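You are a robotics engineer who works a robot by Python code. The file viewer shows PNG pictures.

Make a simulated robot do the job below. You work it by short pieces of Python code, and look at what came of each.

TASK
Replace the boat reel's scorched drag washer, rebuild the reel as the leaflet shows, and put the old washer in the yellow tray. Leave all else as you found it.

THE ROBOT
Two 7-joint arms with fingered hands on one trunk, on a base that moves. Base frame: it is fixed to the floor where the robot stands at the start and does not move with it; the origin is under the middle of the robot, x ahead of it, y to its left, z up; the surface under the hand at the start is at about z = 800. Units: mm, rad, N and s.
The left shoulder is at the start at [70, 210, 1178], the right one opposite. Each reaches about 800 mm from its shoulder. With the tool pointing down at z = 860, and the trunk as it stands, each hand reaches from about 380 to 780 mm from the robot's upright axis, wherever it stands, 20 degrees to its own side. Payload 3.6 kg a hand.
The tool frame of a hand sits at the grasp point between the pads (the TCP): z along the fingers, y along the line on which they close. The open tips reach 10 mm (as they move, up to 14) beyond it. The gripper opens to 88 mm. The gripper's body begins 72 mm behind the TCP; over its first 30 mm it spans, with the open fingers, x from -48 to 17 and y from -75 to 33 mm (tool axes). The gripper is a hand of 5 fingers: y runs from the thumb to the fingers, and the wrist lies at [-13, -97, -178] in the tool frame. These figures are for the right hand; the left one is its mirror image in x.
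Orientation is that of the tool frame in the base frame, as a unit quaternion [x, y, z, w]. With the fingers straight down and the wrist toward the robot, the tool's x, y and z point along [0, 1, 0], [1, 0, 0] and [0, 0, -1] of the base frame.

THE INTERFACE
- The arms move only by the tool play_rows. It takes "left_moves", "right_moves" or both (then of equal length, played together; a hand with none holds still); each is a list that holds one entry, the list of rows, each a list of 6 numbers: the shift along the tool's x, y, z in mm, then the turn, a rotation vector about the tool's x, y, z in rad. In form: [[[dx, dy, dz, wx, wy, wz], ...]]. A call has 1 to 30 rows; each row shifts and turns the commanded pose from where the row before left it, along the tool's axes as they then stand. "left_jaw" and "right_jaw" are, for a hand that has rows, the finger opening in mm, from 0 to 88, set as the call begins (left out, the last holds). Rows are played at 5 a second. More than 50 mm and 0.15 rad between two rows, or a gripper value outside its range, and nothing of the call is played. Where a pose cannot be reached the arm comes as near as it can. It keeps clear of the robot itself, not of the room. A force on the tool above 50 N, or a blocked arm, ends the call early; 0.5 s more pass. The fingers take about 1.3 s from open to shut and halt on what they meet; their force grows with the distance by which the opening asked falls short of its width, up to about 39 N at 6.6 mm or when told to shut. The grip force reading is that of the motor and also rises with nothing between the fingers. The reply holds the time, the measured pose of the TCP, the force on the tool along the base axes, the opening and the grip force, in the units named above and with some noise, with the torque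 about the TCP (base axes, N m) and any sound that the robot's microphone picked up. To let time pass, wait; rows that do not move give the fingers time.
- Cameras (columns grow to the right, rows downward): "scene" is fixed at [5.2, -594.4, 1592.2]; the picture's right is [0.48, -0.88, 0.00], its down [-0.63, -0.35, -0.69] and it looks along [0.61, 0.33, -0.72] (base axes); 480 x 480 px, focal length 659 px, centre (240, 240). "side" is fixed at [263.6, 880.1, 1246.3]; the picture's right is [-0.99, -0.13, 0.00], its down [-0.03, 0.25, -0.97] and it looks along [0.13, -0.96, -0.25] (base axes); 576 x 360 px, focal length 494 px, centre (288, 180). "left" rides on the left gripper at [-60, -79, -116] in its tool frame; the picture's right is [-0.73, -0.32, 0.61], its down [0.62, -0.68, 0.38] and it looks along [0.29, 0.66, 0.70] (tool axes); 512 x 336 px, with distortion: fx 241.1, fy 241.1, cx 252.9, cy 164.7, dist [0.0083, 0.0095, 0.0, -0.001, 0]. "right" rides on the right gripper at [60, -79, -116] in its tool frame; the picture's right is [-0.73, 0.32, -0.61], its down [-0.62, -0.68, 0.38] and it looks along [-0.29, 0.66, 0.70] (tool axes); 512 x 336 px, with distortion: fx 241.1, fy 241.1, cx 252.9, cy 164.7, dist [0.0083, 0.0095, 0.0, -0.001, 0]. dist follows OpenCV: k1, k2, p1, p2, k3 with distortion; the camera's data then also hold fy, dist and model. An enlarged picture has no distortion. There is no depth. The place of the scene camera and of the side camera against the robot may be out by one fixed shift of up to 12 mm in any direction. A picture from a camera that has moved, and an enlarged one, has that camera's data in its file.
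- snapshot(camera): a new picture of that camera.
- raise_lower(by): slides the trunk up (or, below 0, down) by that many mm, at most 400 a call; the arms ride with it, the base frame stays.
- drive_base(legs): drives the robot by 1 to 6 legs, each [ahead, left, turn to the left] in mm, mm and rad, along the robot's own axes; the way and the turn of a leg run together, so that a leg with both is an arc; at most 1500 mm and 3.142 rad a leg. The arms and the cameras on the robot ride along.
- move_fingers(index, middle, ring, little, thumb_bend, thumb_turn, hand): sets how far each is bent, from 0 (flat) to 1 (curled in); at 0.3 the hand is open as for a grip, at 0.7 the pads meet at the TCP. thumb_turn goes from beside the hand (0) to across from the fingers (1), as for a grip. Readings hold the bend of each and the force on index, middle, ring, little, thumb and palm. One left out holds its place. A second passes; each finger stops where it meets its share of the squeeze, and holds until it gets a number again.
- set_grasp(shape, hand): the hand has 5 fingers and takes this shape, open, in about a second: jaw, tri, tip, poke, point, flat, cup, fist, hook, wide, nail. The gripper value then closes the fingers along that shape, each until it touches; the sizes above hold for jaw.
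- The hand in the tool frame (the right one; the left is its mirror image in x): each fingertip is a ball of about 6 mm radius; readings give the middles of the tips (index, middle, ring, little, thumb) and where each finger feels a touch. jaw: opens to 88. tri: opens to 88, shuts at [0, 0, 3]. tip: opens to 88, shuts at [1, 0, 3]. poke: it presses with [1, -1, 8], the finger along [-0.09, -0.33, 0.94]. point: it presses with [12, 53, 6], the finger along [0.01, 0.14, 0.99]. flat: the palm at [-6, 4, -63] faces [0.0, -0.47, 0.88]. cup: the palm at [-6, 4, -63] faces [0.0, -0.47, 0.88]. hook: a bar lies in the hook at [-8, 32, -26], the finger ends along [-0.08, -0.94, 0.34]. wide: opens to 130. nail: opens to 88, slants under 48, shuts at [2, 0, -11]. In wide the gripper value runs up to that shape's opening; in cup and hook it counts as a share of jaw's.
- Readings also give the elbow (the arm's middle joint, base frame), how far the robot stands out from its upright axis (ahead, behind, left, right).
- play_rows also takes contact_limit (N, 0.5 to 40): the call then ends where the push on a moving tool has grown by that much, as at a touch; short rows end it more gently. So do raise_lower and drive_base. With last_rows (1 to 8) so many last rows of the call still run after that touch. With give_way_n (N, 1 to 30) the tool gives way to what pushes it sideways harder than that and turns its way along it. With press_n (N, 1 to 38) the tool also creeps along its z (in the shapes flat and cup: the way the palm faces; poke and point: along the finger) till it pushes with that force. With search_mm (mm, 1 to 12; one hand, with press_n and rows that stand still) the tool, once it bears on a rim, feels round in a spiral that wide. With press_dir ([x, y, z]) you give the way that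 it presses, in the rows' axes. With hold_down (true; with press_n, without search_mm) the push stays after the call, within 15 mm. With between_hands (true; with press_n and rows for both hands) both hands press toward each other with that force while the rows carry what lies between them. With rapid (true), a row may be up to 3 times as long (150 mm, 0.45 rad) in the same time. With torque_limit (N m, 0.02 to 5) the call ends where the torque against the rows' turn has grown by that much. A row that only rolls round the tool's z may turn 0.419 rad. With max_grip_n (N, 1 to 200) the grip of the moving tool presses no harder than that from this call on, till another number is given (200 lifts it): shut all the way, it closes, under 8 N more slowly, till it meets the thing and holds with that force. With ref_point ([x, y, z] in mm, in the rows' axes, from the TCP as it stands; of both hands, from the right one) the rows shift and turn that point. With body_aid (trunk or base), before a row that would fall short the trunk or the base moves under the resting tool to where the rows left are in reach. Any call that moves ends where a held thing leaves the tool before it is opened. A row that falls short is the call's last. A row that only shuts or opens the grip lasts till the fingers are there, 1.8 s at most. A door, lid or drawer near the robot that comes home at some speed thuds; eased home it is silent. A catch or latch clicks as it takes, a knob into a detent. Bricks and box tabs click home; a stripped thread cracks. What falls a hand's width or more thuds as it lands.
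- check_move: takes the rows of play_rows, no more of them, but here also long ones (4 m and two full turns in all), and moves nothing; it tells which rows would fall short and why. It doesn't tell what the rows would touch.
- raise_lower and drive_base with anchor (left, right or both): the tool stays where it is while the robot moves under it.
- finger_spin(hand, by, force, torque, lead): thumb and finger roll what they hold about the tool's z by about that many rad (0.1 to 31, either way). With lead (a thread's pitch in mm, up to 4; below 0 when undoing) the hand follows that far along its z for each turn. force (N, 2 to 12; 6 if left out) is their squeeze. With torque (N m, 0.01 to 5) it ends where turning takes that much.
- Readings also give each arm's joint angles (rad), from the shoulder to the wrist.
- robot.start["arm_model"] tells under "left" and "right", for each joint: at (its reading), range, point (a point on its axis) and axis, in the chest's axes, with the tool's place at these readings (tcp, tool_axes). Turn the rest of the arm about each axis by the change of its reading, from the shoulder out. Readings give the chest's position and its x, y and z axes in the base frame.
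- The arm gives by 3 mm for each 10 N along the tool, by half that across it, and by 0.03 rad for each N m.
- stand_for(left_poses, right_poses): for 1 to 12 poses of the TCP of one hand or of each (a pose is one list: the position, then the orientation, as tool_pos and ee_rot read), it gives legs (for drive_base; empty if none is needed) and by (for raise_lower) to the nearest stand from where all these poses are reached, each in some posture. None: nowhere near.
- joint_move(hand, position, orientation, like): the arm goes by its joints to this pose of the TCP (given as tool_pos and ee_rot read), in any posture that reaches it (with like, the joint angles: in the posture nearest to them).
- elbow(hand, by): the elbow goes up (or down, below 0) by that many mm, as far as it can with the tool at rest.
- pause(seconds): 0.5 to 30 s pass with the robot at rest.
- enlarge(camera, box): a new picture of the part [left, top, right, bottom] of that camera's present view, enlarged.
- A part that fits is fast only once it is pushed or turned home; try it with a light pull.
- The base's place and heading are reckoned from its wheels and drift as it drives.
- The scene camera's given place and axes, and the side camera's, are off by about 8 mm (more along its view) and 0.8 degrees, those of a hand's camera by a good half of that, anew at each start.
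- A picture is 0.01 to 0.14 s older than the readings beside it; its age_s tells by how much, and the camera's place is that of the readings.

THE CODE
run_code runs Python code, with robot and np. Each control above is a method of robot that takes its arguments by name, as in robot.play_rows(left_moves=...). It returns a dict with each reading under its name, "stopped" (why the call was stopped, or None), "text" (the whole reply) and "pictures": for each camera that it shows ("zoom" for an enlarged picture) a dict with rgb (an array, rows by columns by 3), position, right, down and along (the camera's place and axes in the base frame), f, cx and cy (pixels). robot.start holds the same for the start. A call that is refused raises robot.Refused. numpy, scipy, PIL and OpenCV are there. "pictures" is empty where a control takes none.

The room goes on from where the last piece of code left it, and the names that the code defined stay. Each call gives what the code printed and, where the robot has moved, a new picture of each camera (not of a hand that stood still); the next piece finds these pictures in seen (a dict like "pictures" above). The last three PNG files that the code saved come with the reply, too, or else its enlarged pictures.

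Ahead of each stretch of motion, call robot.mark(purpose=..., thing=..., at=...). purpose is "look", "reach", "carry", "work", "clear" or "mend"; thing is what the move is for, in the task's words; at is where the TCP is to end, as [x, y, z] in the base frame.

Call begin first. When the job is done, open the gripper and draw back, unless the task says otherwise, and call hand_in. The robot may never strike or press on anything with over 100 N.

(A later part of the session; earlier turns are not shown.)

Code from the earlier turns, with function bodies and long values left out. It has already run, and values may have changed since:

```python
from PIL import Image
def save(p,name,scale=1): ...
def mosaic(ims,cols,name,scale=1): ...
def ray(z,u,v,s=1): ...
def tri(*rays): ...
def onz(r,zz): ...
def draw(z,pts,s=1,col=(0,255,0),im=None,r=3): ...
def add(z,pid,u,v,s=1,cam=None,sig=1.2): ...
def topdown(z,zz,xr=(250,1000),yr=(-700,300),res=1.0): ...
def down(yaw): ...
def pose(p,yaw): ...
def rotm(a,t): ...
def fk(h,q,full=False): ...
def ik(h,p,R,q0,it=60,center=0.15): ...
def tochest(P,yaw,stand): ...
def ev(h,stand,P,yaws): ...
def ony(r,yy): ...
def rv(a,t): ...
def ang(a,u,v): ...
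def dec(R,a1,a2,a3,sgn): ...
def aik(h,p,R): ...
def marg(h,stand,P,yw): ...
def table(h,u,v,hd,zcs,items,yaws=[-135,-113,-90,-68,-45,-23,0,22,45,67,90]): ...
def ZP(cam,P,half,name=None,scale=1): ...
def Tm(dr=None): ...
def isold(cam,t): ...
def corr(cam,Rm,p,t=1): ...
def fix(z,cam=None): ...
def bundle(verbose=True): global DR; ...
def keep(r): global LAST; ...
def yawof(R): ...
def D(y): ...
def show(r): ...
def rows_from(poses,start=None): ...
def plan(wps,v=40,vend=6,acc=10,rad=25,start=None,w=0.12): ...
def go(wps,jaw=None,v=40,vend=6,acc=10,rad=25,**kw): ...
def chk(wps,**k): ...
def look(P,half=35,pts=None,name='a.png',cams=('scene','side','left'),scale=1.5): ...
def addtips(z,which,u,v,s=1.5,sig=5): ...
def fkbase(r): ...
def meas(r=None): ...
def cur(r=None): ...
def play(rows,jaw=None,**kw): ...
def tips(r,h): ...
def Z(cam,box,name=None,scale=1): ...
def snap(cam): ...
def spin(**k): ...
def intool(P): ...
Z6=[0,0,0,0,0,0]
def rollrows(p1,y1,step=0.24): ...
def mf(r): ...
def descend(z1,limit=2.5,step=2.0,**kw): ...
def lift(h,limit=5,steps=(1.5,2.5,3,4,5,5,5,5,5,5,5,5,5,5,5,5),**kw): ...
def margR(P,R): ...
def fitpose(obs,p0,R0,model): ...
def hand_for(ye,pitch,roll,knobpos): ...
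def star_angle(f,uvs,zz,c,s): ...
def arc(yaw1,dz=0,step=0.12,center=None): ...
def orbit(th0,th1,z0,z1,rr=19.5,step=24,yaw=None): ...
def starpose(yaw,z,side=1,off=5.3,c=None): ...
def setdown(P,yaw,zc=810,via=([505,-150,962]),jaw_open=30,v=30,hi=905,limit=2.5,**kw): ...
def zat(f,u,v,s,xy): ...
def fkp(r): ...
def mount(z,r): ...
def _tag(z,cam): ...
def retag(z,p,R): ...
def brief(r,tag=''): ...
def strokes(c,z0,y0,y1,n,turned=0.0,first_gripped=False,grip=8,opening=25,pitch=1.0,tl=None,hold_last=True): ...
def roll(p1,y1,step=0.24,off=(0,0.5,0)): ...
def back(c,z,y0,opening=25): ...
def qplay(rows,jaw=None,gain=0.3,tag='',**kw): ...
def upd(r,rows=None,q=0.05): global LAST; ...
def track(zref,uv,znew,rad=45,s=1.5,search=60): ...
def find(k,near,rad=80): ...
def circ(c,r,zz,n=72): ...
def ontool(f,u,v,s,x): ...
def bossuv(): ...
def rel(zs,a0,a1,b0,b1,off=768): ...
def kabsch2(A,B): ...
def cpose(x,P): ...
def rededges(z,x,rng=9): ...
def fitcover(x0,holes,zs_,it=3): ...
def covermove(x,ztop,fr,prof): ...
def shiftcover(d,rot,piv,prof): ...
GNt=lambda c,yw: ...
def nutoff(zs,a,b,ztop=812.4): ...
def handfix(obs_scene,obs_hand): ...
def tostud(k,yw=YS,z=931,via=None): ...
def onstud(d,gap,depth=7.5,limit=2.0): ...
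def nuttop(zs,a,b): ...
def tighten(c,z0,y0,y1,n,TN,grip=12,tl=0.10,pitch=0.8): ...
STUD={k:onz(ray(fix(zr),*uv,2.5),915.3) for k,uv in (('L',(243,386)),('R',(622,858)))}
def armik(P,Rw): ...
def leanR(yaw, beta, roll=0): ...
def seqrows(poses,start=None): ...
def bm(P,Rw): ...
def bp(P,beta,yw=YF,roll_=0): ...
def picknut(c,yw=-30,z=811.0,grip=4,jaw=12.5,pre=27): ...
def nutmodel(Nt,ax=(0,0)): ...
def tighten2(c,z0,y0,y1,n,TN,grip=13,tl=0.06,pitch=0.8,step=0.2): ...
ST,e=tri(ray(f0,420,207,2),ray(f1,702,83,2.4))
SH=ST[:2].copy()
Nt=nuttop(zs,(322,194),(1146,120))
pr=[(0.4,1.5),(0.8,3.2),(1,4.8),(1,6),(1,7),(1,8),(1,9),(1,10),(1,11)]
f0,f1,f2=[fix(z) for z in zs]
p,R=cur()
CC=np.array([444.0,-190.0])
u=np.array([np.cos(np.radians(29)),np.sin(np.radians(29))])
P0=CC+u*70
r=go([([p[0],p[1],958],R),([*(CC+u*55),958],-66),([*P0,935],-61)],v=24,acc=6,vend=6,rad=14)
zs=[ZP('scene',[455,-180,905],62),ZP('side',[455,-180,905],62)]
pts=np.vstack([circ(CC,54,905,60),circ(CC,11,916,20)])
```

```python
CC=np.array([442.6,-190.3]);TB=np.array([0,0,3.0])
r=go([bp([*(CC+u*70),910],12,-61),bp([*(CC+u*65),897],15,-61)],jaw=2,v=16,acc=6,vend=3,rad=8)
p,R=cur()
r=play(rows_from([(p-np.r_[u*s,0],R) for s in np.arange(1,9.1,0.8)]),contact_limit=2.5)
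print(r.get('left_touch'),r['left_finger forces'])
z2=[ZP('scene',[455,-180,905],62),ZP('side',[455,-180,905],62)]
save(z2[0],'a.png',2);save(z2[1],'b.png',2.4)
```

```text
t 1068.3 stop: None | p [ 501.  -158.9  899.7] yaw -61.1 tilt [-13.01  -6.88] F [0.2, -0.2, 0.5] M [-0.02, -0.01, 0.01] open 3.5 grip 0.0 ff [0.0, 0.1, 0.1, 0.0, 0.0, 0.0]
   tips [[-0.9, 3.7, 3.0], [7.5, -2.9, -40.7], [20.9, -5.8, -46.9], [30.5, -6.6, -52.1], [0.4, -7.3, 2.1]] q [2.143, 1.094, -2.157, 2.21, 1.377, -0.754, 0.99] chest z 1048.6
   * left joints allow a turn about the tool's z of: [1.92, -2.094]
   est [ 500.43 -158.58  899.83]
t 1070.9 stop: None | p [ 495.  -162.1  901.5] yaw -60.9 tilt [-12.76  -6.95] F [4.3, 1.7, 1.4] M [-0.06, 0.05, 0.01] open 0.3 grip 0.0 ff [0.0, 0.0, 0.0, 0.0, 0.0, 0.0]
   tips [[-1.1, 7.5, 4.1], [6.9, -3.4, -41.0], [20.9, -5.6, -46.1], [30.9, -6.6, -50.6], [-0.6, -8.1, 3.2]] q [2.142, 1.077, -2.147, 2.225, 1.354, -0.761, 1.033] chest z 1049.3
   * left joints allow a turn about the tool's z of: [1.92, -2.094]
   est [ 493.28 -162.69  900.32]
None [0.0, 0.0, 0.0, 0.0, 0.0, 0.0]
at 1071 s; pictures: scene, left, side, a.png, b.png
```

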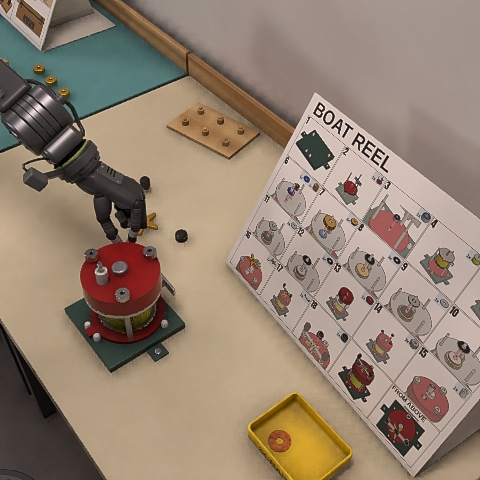

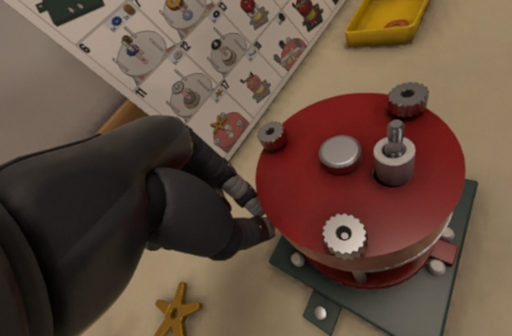

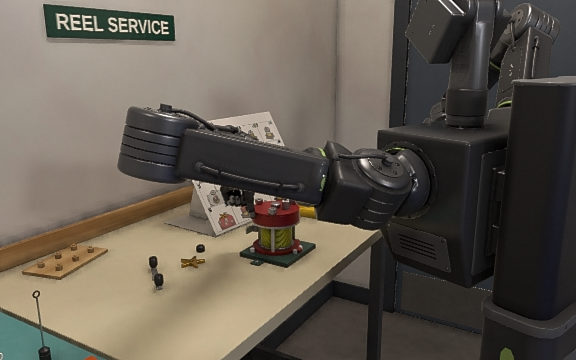

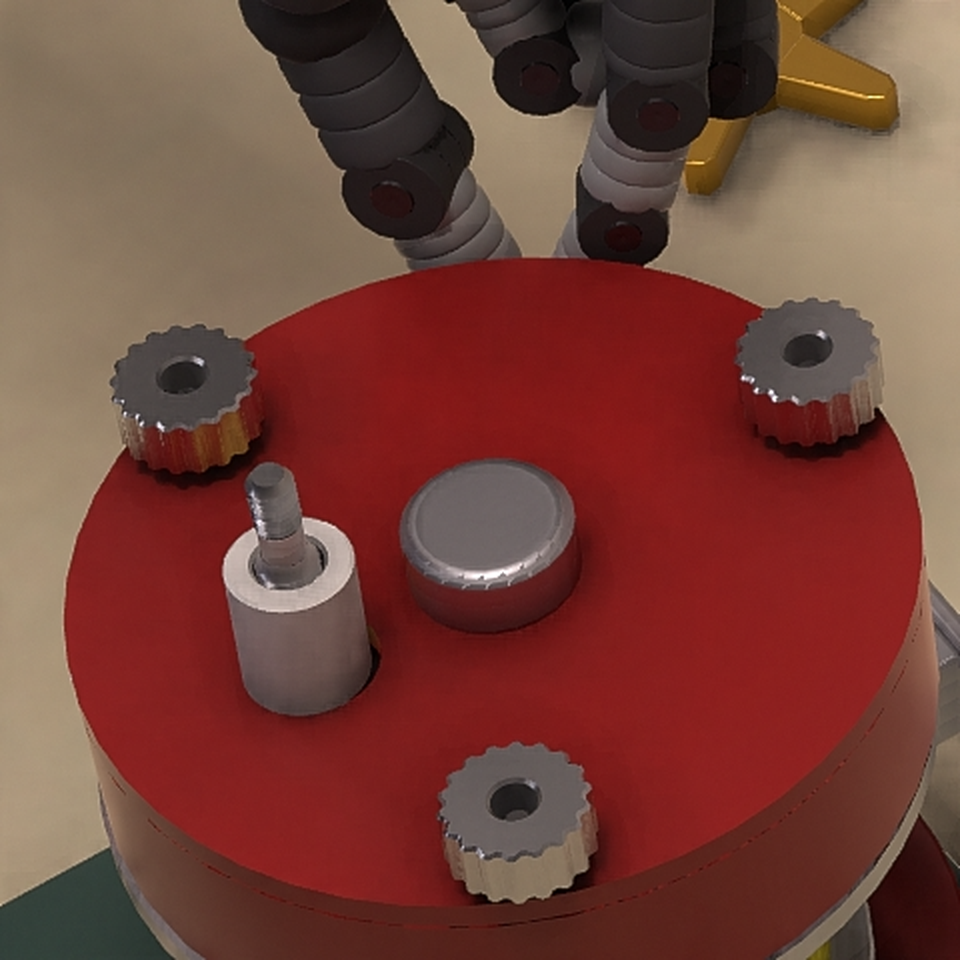

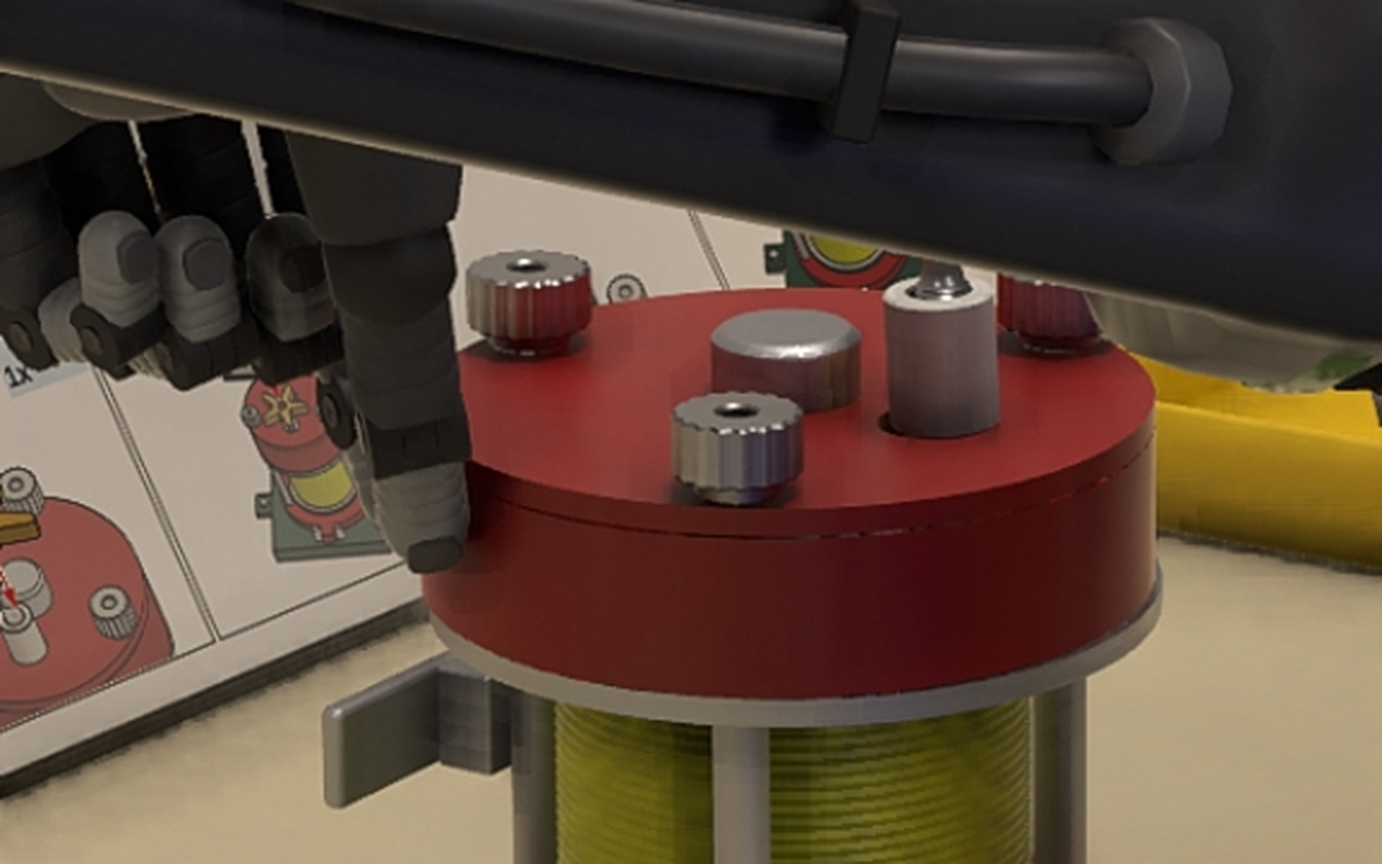

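```python
f0=fix(zs[0])
for k,uv in (('F',(807,348)),('R',(514,798)),('L',(181,374))):
    STUD[k]=onz(ray(f0,*uv,2),919.4);print(k,STUD[k])
p,R=cur()
robot.mark(purpose='mend',thing='front thumb nut (slacken)',at=[*STUD['F'][:2],919])
r=go([(p+np.r_[u*7,2],R),([503,-166,935],D(-72)),([492,-196,940],D(-88))],jaw=25,v=22,acc=7,vend=5,rad=10)
r=robot.set_grasp(shape='tri',hand='left');upd(r,[])
zs=look(STUD['F'],22,pts=[STUD['F']],cams=('scene','side','left'))
```

```text
F [ 484.38 -212.65  919.4 ]
R [ 405.79 -221.6   919.4 ]
L [ 442.94 -144.61  919.4 ]
t 1072.9 stop: None | p [ 491.7 -198.   939.4] yaw -87.8 tilt [ 0.12 -0.23] F [-0.1, 0.0, -0.7] M [0.01, -0.03, 0.02] open 21.4 grip 0.1 ff [0.0, 0.0, 0.1, 0.1, 0.0, 0.0]
   tips [[-0.4, 18.2, 4.4], [6.9, -3.4, -41.0], [20.9, -5.6, -46.1], [30.9, -6.6, -50.6], [0.3, -19.0, 2.8]] q [2.162, 0.904, -2.053, 2.058, 1.66, -0.791, 0.37] chest z 1049.0
   * left joints allow a turn about the tool's z of: [1.396, -2.269]
   est [ 491.89 -196.71  939.79]
at 1074 s; pictures: scene, left, side, a.png
```

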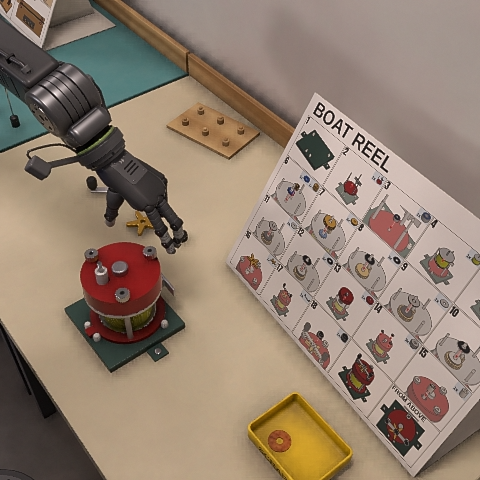

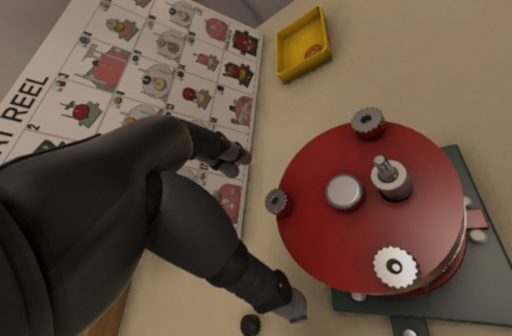

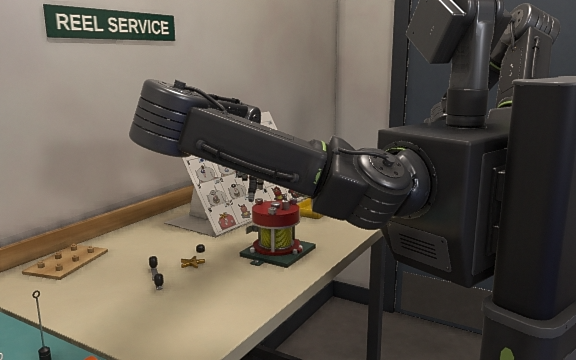

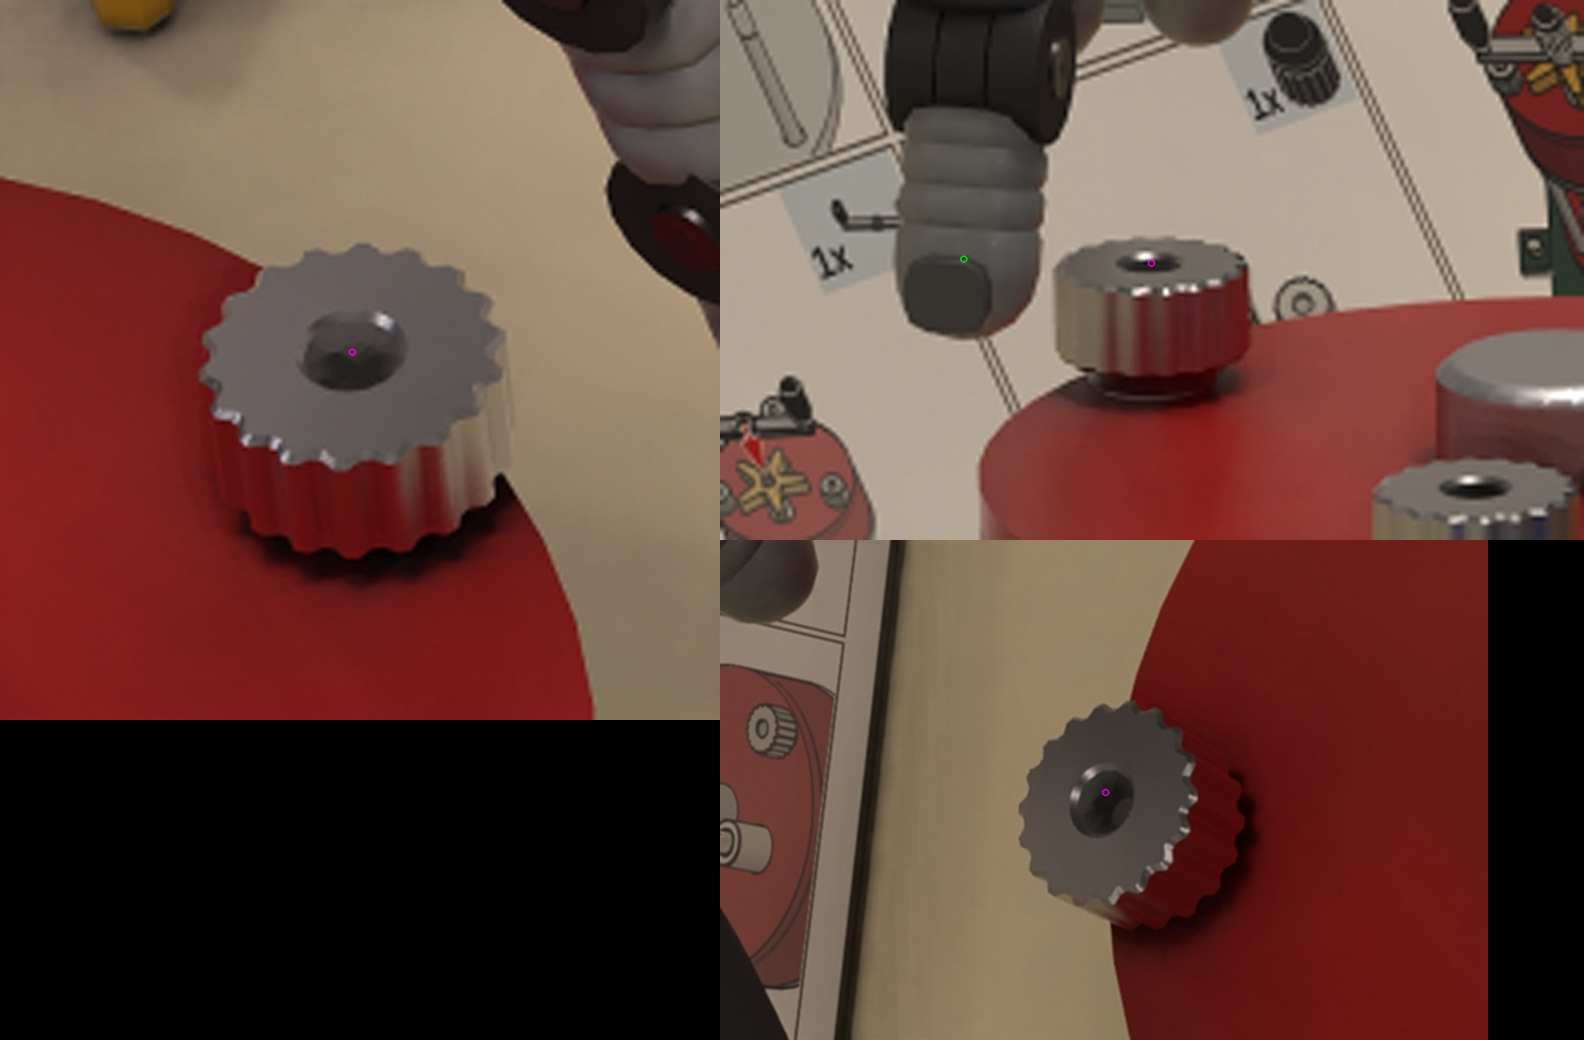

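```python
def downon(c,yw,z=919.3,jaw=25):
    p,R=cur();g=GNt(c,yw);y0=yawof(R)
    return qplay(rows_from([(np.r_[p[:2]+(g-p[:2])*s,p[2]+(z-p[2])*t],D(y0+(yw-y0)*s)) for s,t in ((0.25,0.04),(0.55,0.12),(0.82,0.25),(0.97,0.43),(1,0.63),(1,0.81),(1,0.94),(1,1))]),jaw=jaw,tag='down',gain=0.2)
def slack(c,y1,z=919.3):
    ya=yawof(cur()[1])
    qplay([Z6]*2,jaw=0,max_grip_n=14,tag='grip')
    r=qplay(roll([*c,z+0.05],ya+18,step=0.11)+[Z6],tag='break')
    r=qplay(roll([*c,z+0.2],y1,step=0.2)+[Z6,Z6],tag='turn');print(r['left_fingertips'])
cF=STUD['F'][:2]+[0.2,0.3]
downon(cF,-92)
za=ZP('left',STUD['F'],20)
slack(cF,8)
zb=ZP('left',STUD['F'],20);zc=ZP('side',STUD['F']-[0,0,5],14)
mosaic([za,zb,zc],3,'a.png',1.1)
```

```text
down t 1077.9 p [ 483.6 -212.3  919.4] yaw -92 F [0.4 0.4 0.2] Mz 0.01 open 23.8 ff [0.1, 0.0, 0.0]  
grip t 1079.6 p [ 483.5 -212.3  918.9] yaw -92 F [-0.38 -0.42  0.22] Mz 0.01 open 10.7 ff [6.3, 8.0, 12.1]  
break t 1081.0 p [ 483.6 -212.2  918.9] yaw -74 F [-3.   1.4  0. ] Mz -0.05 open 10.2 ff [8.6, 6.8, 12.6]  
turn t 1083.5 p [ 484.8 -212.1  919.3] yaw 8 F [ 1.38  0.71 -0.19] Mz -0.01 open 9.9 ff [7.7, 8.6, 10.7]  
[[-7.4, 9.4, 2.4], [7.7, 11.4, 3.0], [21.7, -4.8, -54.7], [30.6, -3.5, -58.7], [-1.6, -10.2, 1.5]]
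at 1084 s; pictures: scene, left, side, a.png
```

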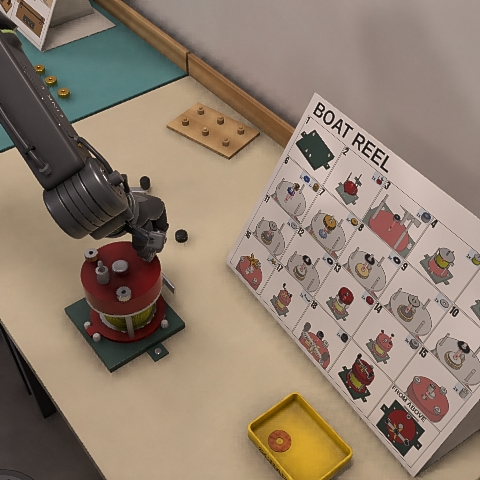

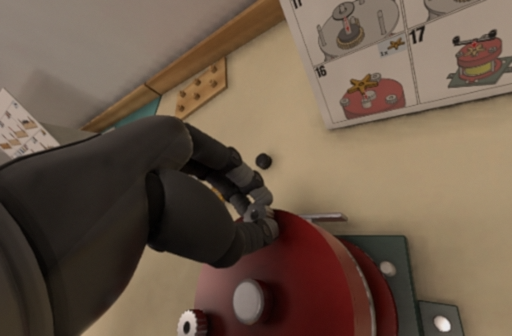

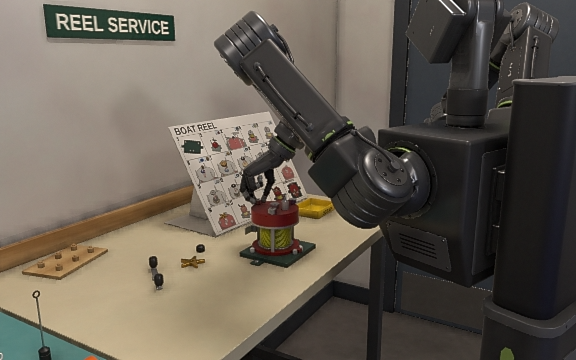

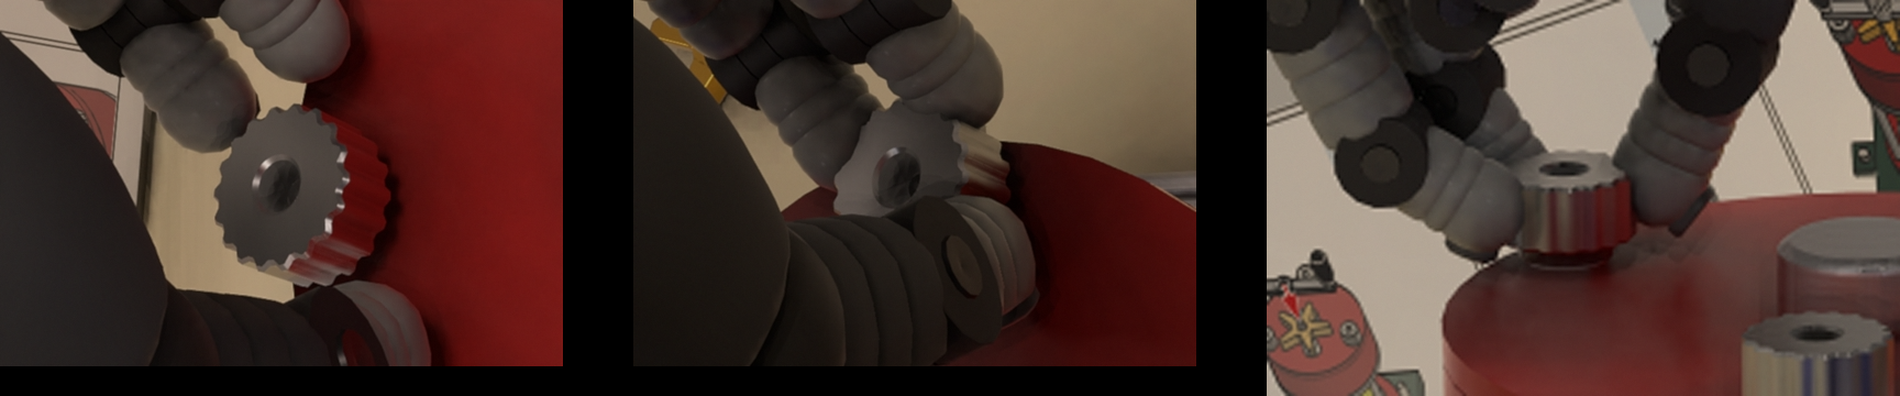

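```python
p,R=cur()
robot.mark(purpose='mend',thing='right thumb nut (slacken)',at=[*STUD['R'][:2],919])
qplay([Z6,Z6],jaw=25,tag='open')
g=GNt(STUD['R'][:2],-92)
r=go([([p[0],p[1]-1,938],0),([440,-226,941],-55),([*g,936],-92)],v=28,acc=8,vend=5,rad=12)
zs=look(STUD['R'],20,pts=[STUD['R']],cams=('side','left'))
```

```text
open t 1085.4 p [ 484.6 -213.6  920. ] yaw 8 F [ 0.66  0.24 -0.35] Mz 0.0 open 25.7 ff [0.1, 0.0, 0.0]  
t 1089.5 stop: None | p [ 406.3 -221.4  936.3] yaw -91.8 tilt [0.23 0.11] F [0.2, -0.6, 0.2] M [0.0, -0.01, -0.02] open 25.7 grip 0.1 ff [0.0, 0.0, 0.1, 0.0, 0.0, 0.0]
   tips [[-7.0, 18.2, 2.8], [7.7, 18.6, 3.8], [20.8, -5.9, -45.3], [30.8, -6.9, -52.2], [-1.3, -19.2, 2.2]] q [2.288, 0.681, -2.147, 2.178, 1.581, -0.66, 0.668] chest z 1048.8
   * left joints allow a turn about the tool's z of: [1.745, -2.443]
   est [ 405.99 -221.15  936.11]
at 1089 s; pictures: scene, left, side, a.png
```

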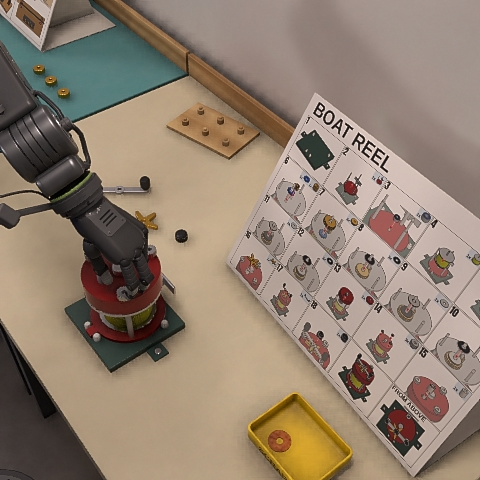

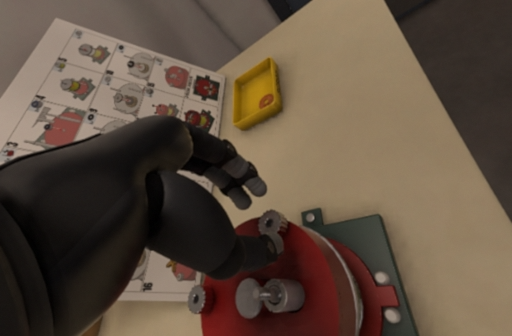

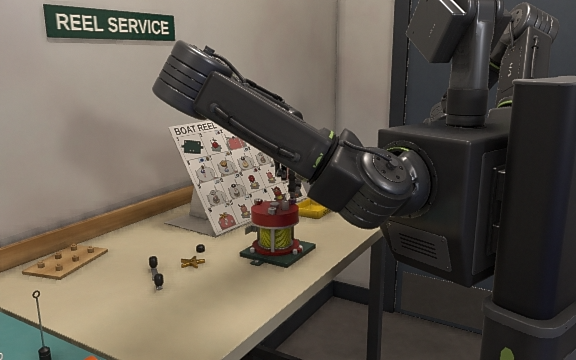

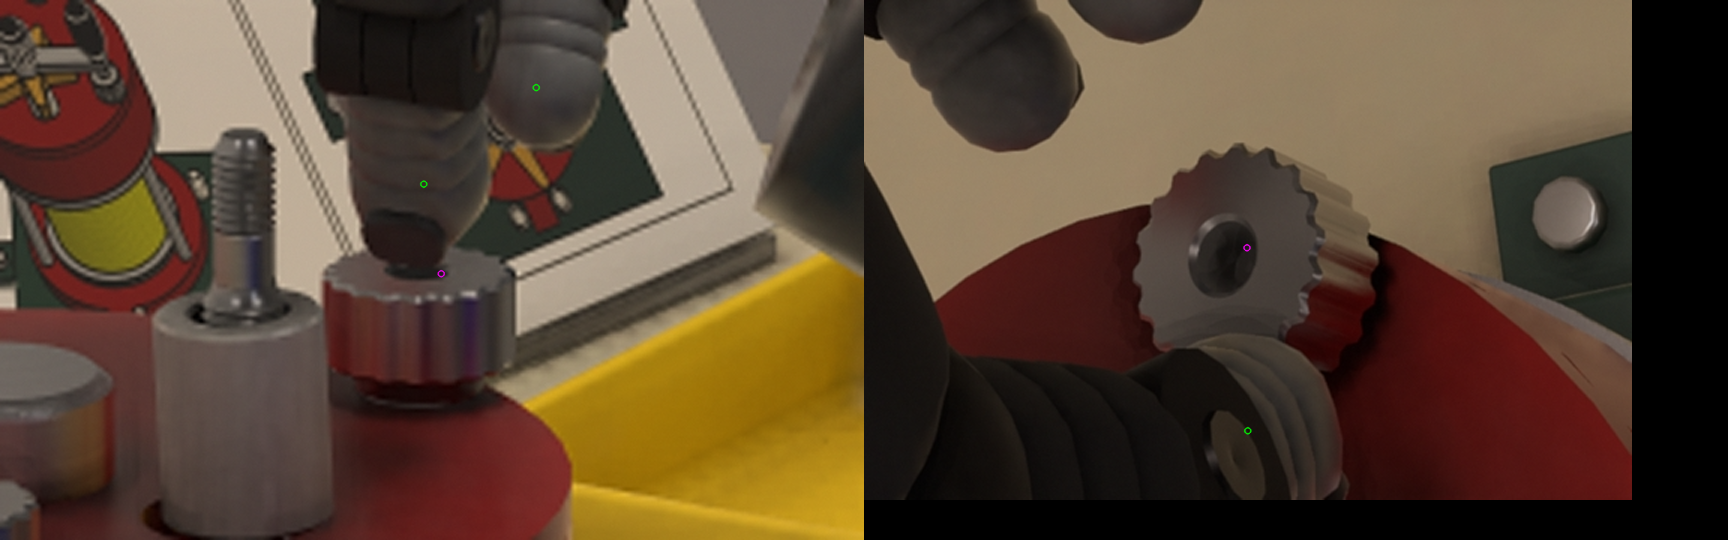

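```python
f1,f2=[fix(z) for z in zs]
A=onz(ray(f2,1222-864,255,1.5),919.5);B_,e=tri(ray(f2,1222-864,255,1.5),ray(f1,420,270,1.5));print(A,B_,e)
cR=A[:2]
downon(cR,-92)
za=ZP('left',np.r_[cR,919],20)
slack(cR,8)
zb=ZP('left',np.r_[cR,919],20);zc=ZP('side',np.r_[cR,915],14)
mosaic([za,zb,zc],3,'a.png',1.1)
```

```text
[ 407.97 -222.39  919.5 ] [ 407.93 -222.38  919.5 ] [0.04, 0.04]
down t 1091.4 p [ 406.9 -219.9  917.6] yaw -92 F [-0.4 -0.4 -0.1] Mz 0.01 open 25.7 ff [0.0, 0.0, 0.1]  
grip t 1093.0 p [ 406.4 -220.1  917.6] yaw -92 F [-0.5  -0.43  0.19] Mz 0.02 open 10.8 ff [4.8, 3.2, 7.2]  
break t 1094.6 p [ 406.2 -222.   919.5] yaw -74 F [-5.5  1.2 -2.3] Mz -0.02 open 8.1 ff [5.4, 6.4, 11.5]  
turn t 1096.9 p [ 407.8 -226.   919.5] yaw 8 F [-0.88 -6.29  3.21] Mz -0.01 open 8.7 ff [1.2, 9.4, 13.2]  
[[-6.4, 1.7, 2.2], [8.2, 14.0, 3.1], [21.1, -4.0, -55.3], [31.3, -3.6, -59.3], [-2.3, -6.2, 0.8]]
at 1097 s; pictures: scene, left, side, a.png
```

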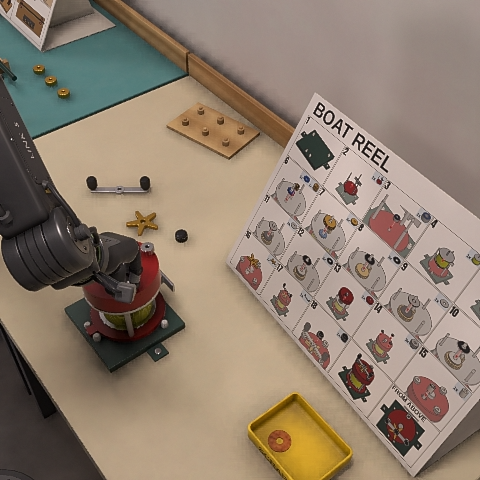

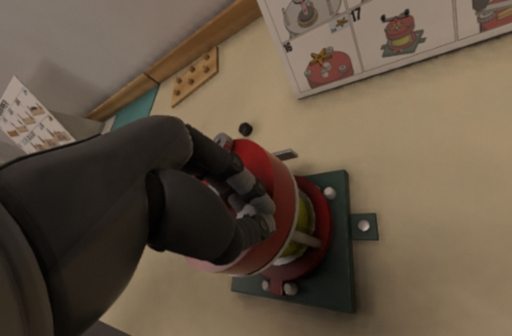

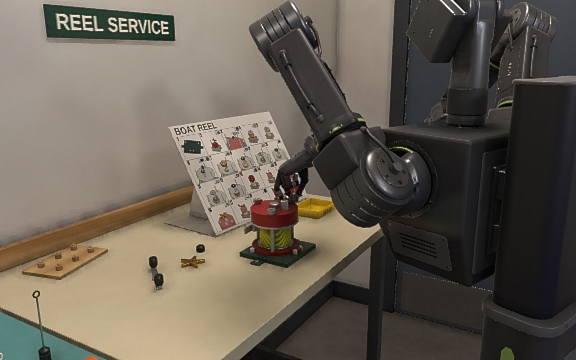

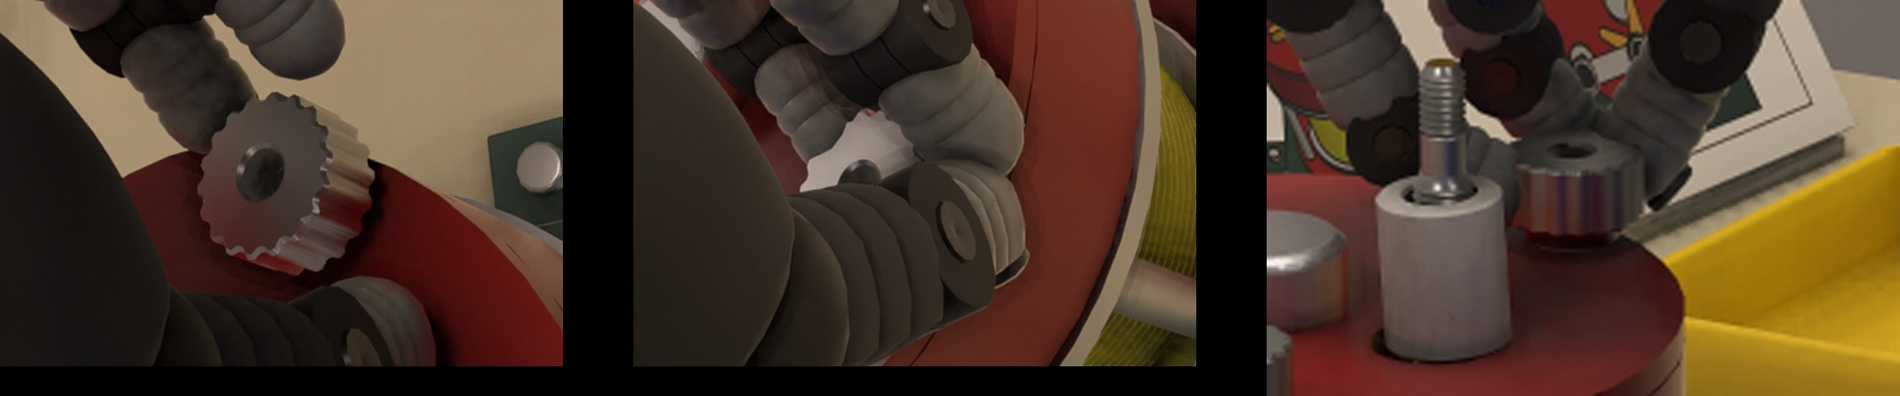

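```python
p,R=cur()
r=qplay(rows_from([(p+[0,-1.2*k,0],R) for k in (1,2,3)])+[Z6],jaw=12,tag='ease')
r=qplay([Z6]*3,jaw=26,tag='open')
zs=look(np.r_[cR,919],22,pts=[np.r_[cR,919.5]],cams=('scene','side','left'))
z=ZP('side',[443,-190,860],75);save(z,'b.png',2)
```

```text
ease t 1098.2 p [ 407.5 -228.3  919.6] yaw 8 F [-0.4 -3.3 -0.8] Mz -0.02 open 13.2 ff [1.7, 0.1, 1.5]  
open t 1099.5 p [ 407.  -227.3  919.2] yaw 8 F [-0.31 -0.41 -0.34] Mz -0.02 open 28.5 ff [0.1, 0.0, 0.0]
at 1100 s; pictures: scene, left, side, a.png, b.png
```

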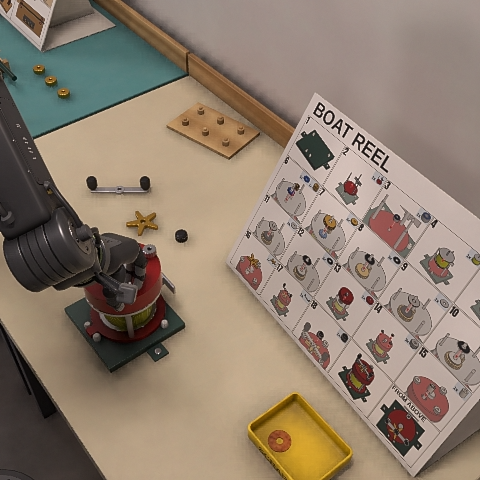

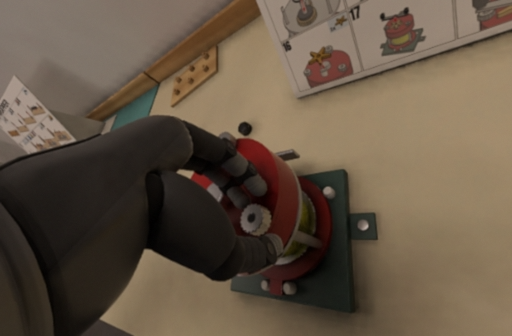

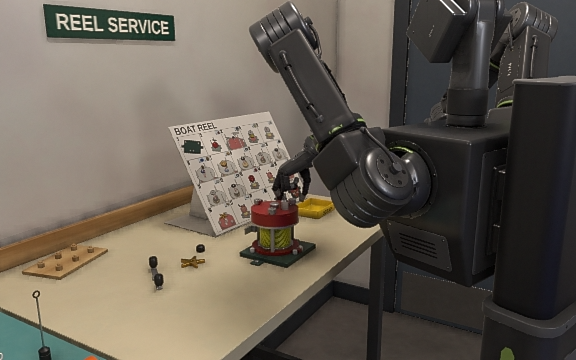

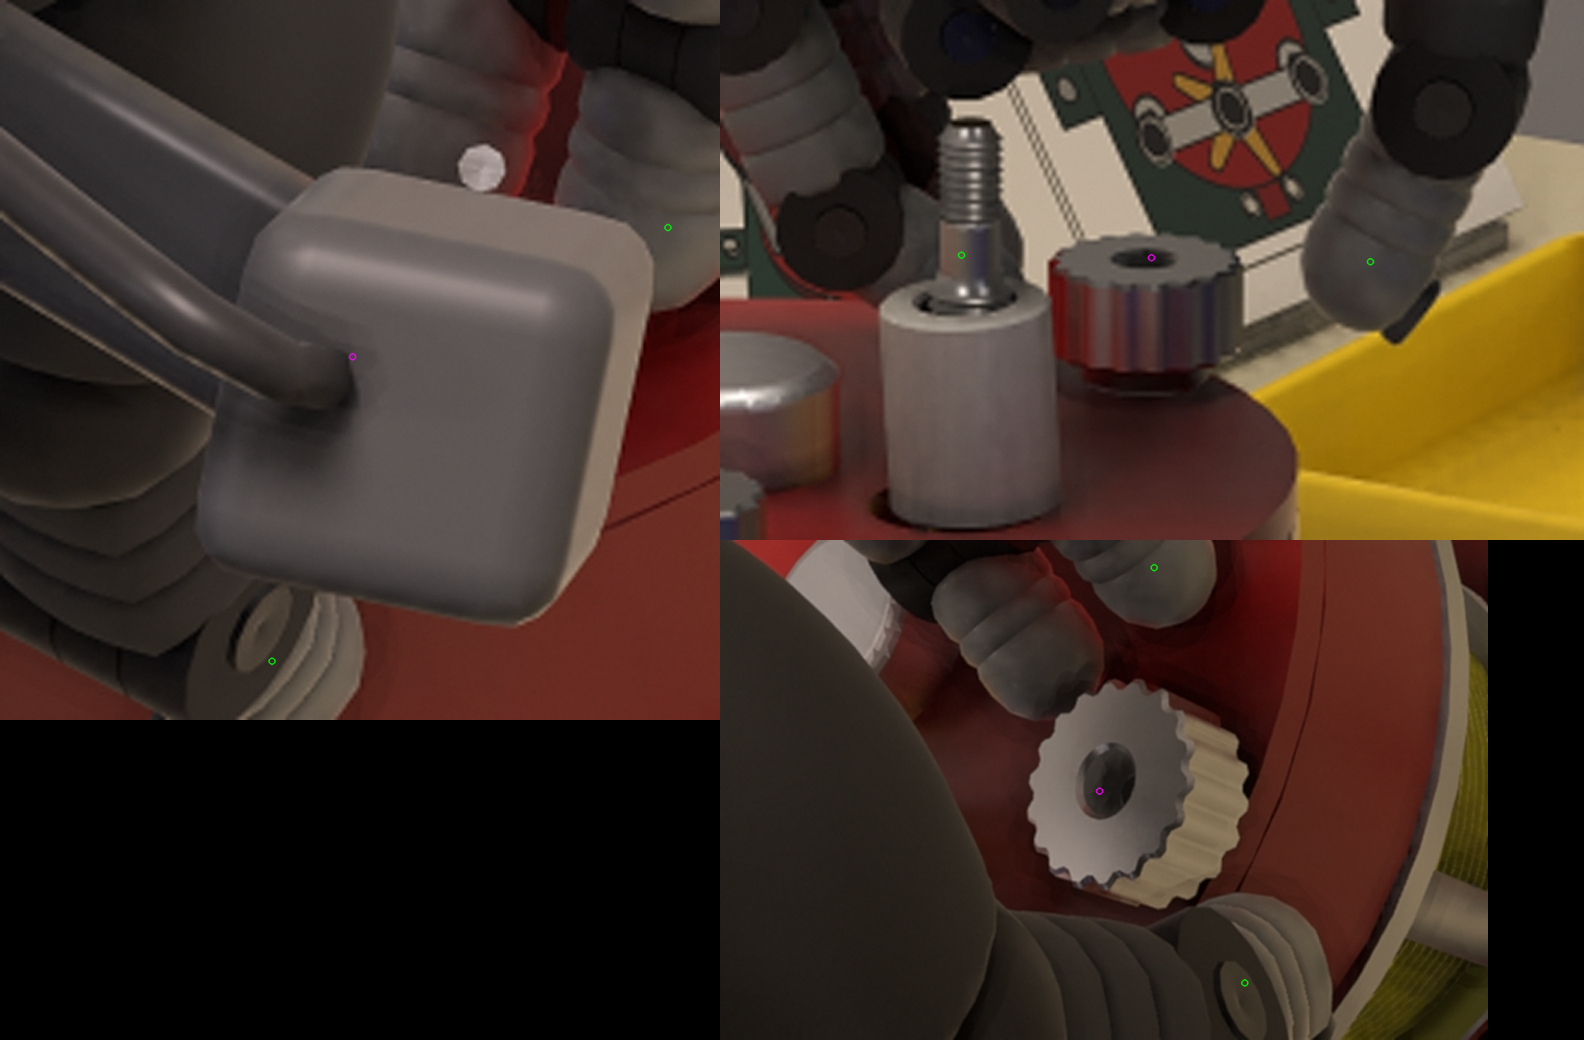

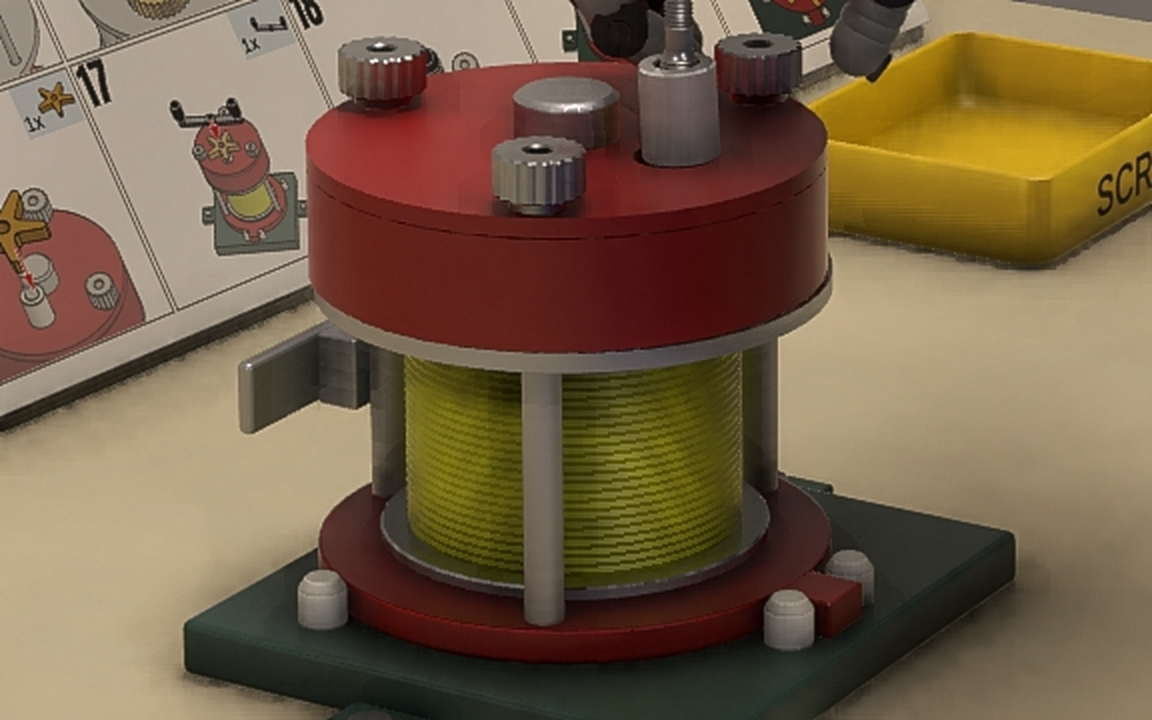

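```python
f0,f1,f2=[fix(z) for z in zs]
A=onz(ray(f2,1106-720,780-540,1.5),919.5);B_=onz(ray(f1,1143-720,259,1.5),919.4);print(A,B_,intool(A))
cR=np.array([A[0]-0.3,A[1]+0.5])
p,R=cur()
qplay(rows_from([(p+[0.4,2.2,0.2],R),(np.r_[GNt(cR,8),919.6],R)])+roll([*cR,919.6],-75,step=0.3) if False else rows_from([(p+[0.4,2.2,0.2],R),(np.r_[GNt(cR,8),919.6],R)]),tag='centre',gain=0)
qplay(roll([*cR,919.6],-78,step=0.3)+[Z6],jaw=22,tag='back')
zs=look(np.r_[cR,919],20,pts=[np.r_[cR,919.5]],cams=('scene','side','left'))
```

```text
[ 408.55 -223.35  919.5 ] [ 408.74 -222.22  919.4 ] [ 3.87  1.71 -0.08]
centre t 1100.4 p [ 408.9 -220.9  919.1] yaw 8 F [-0.5  0.4 -0.8] Mz -0.03 open 28.5 ff [0.0, 0.0, 0.1]  
back t 1102.1 p [ 407.6 -219.7  920.1] yaw -78 F [ 0.4 -0.2 -0.1] Mz -0.04 open 21.1 ff [0.1, 0.0, 0.1]
at 1102 s; pictures: scene, left, side, a.png
```

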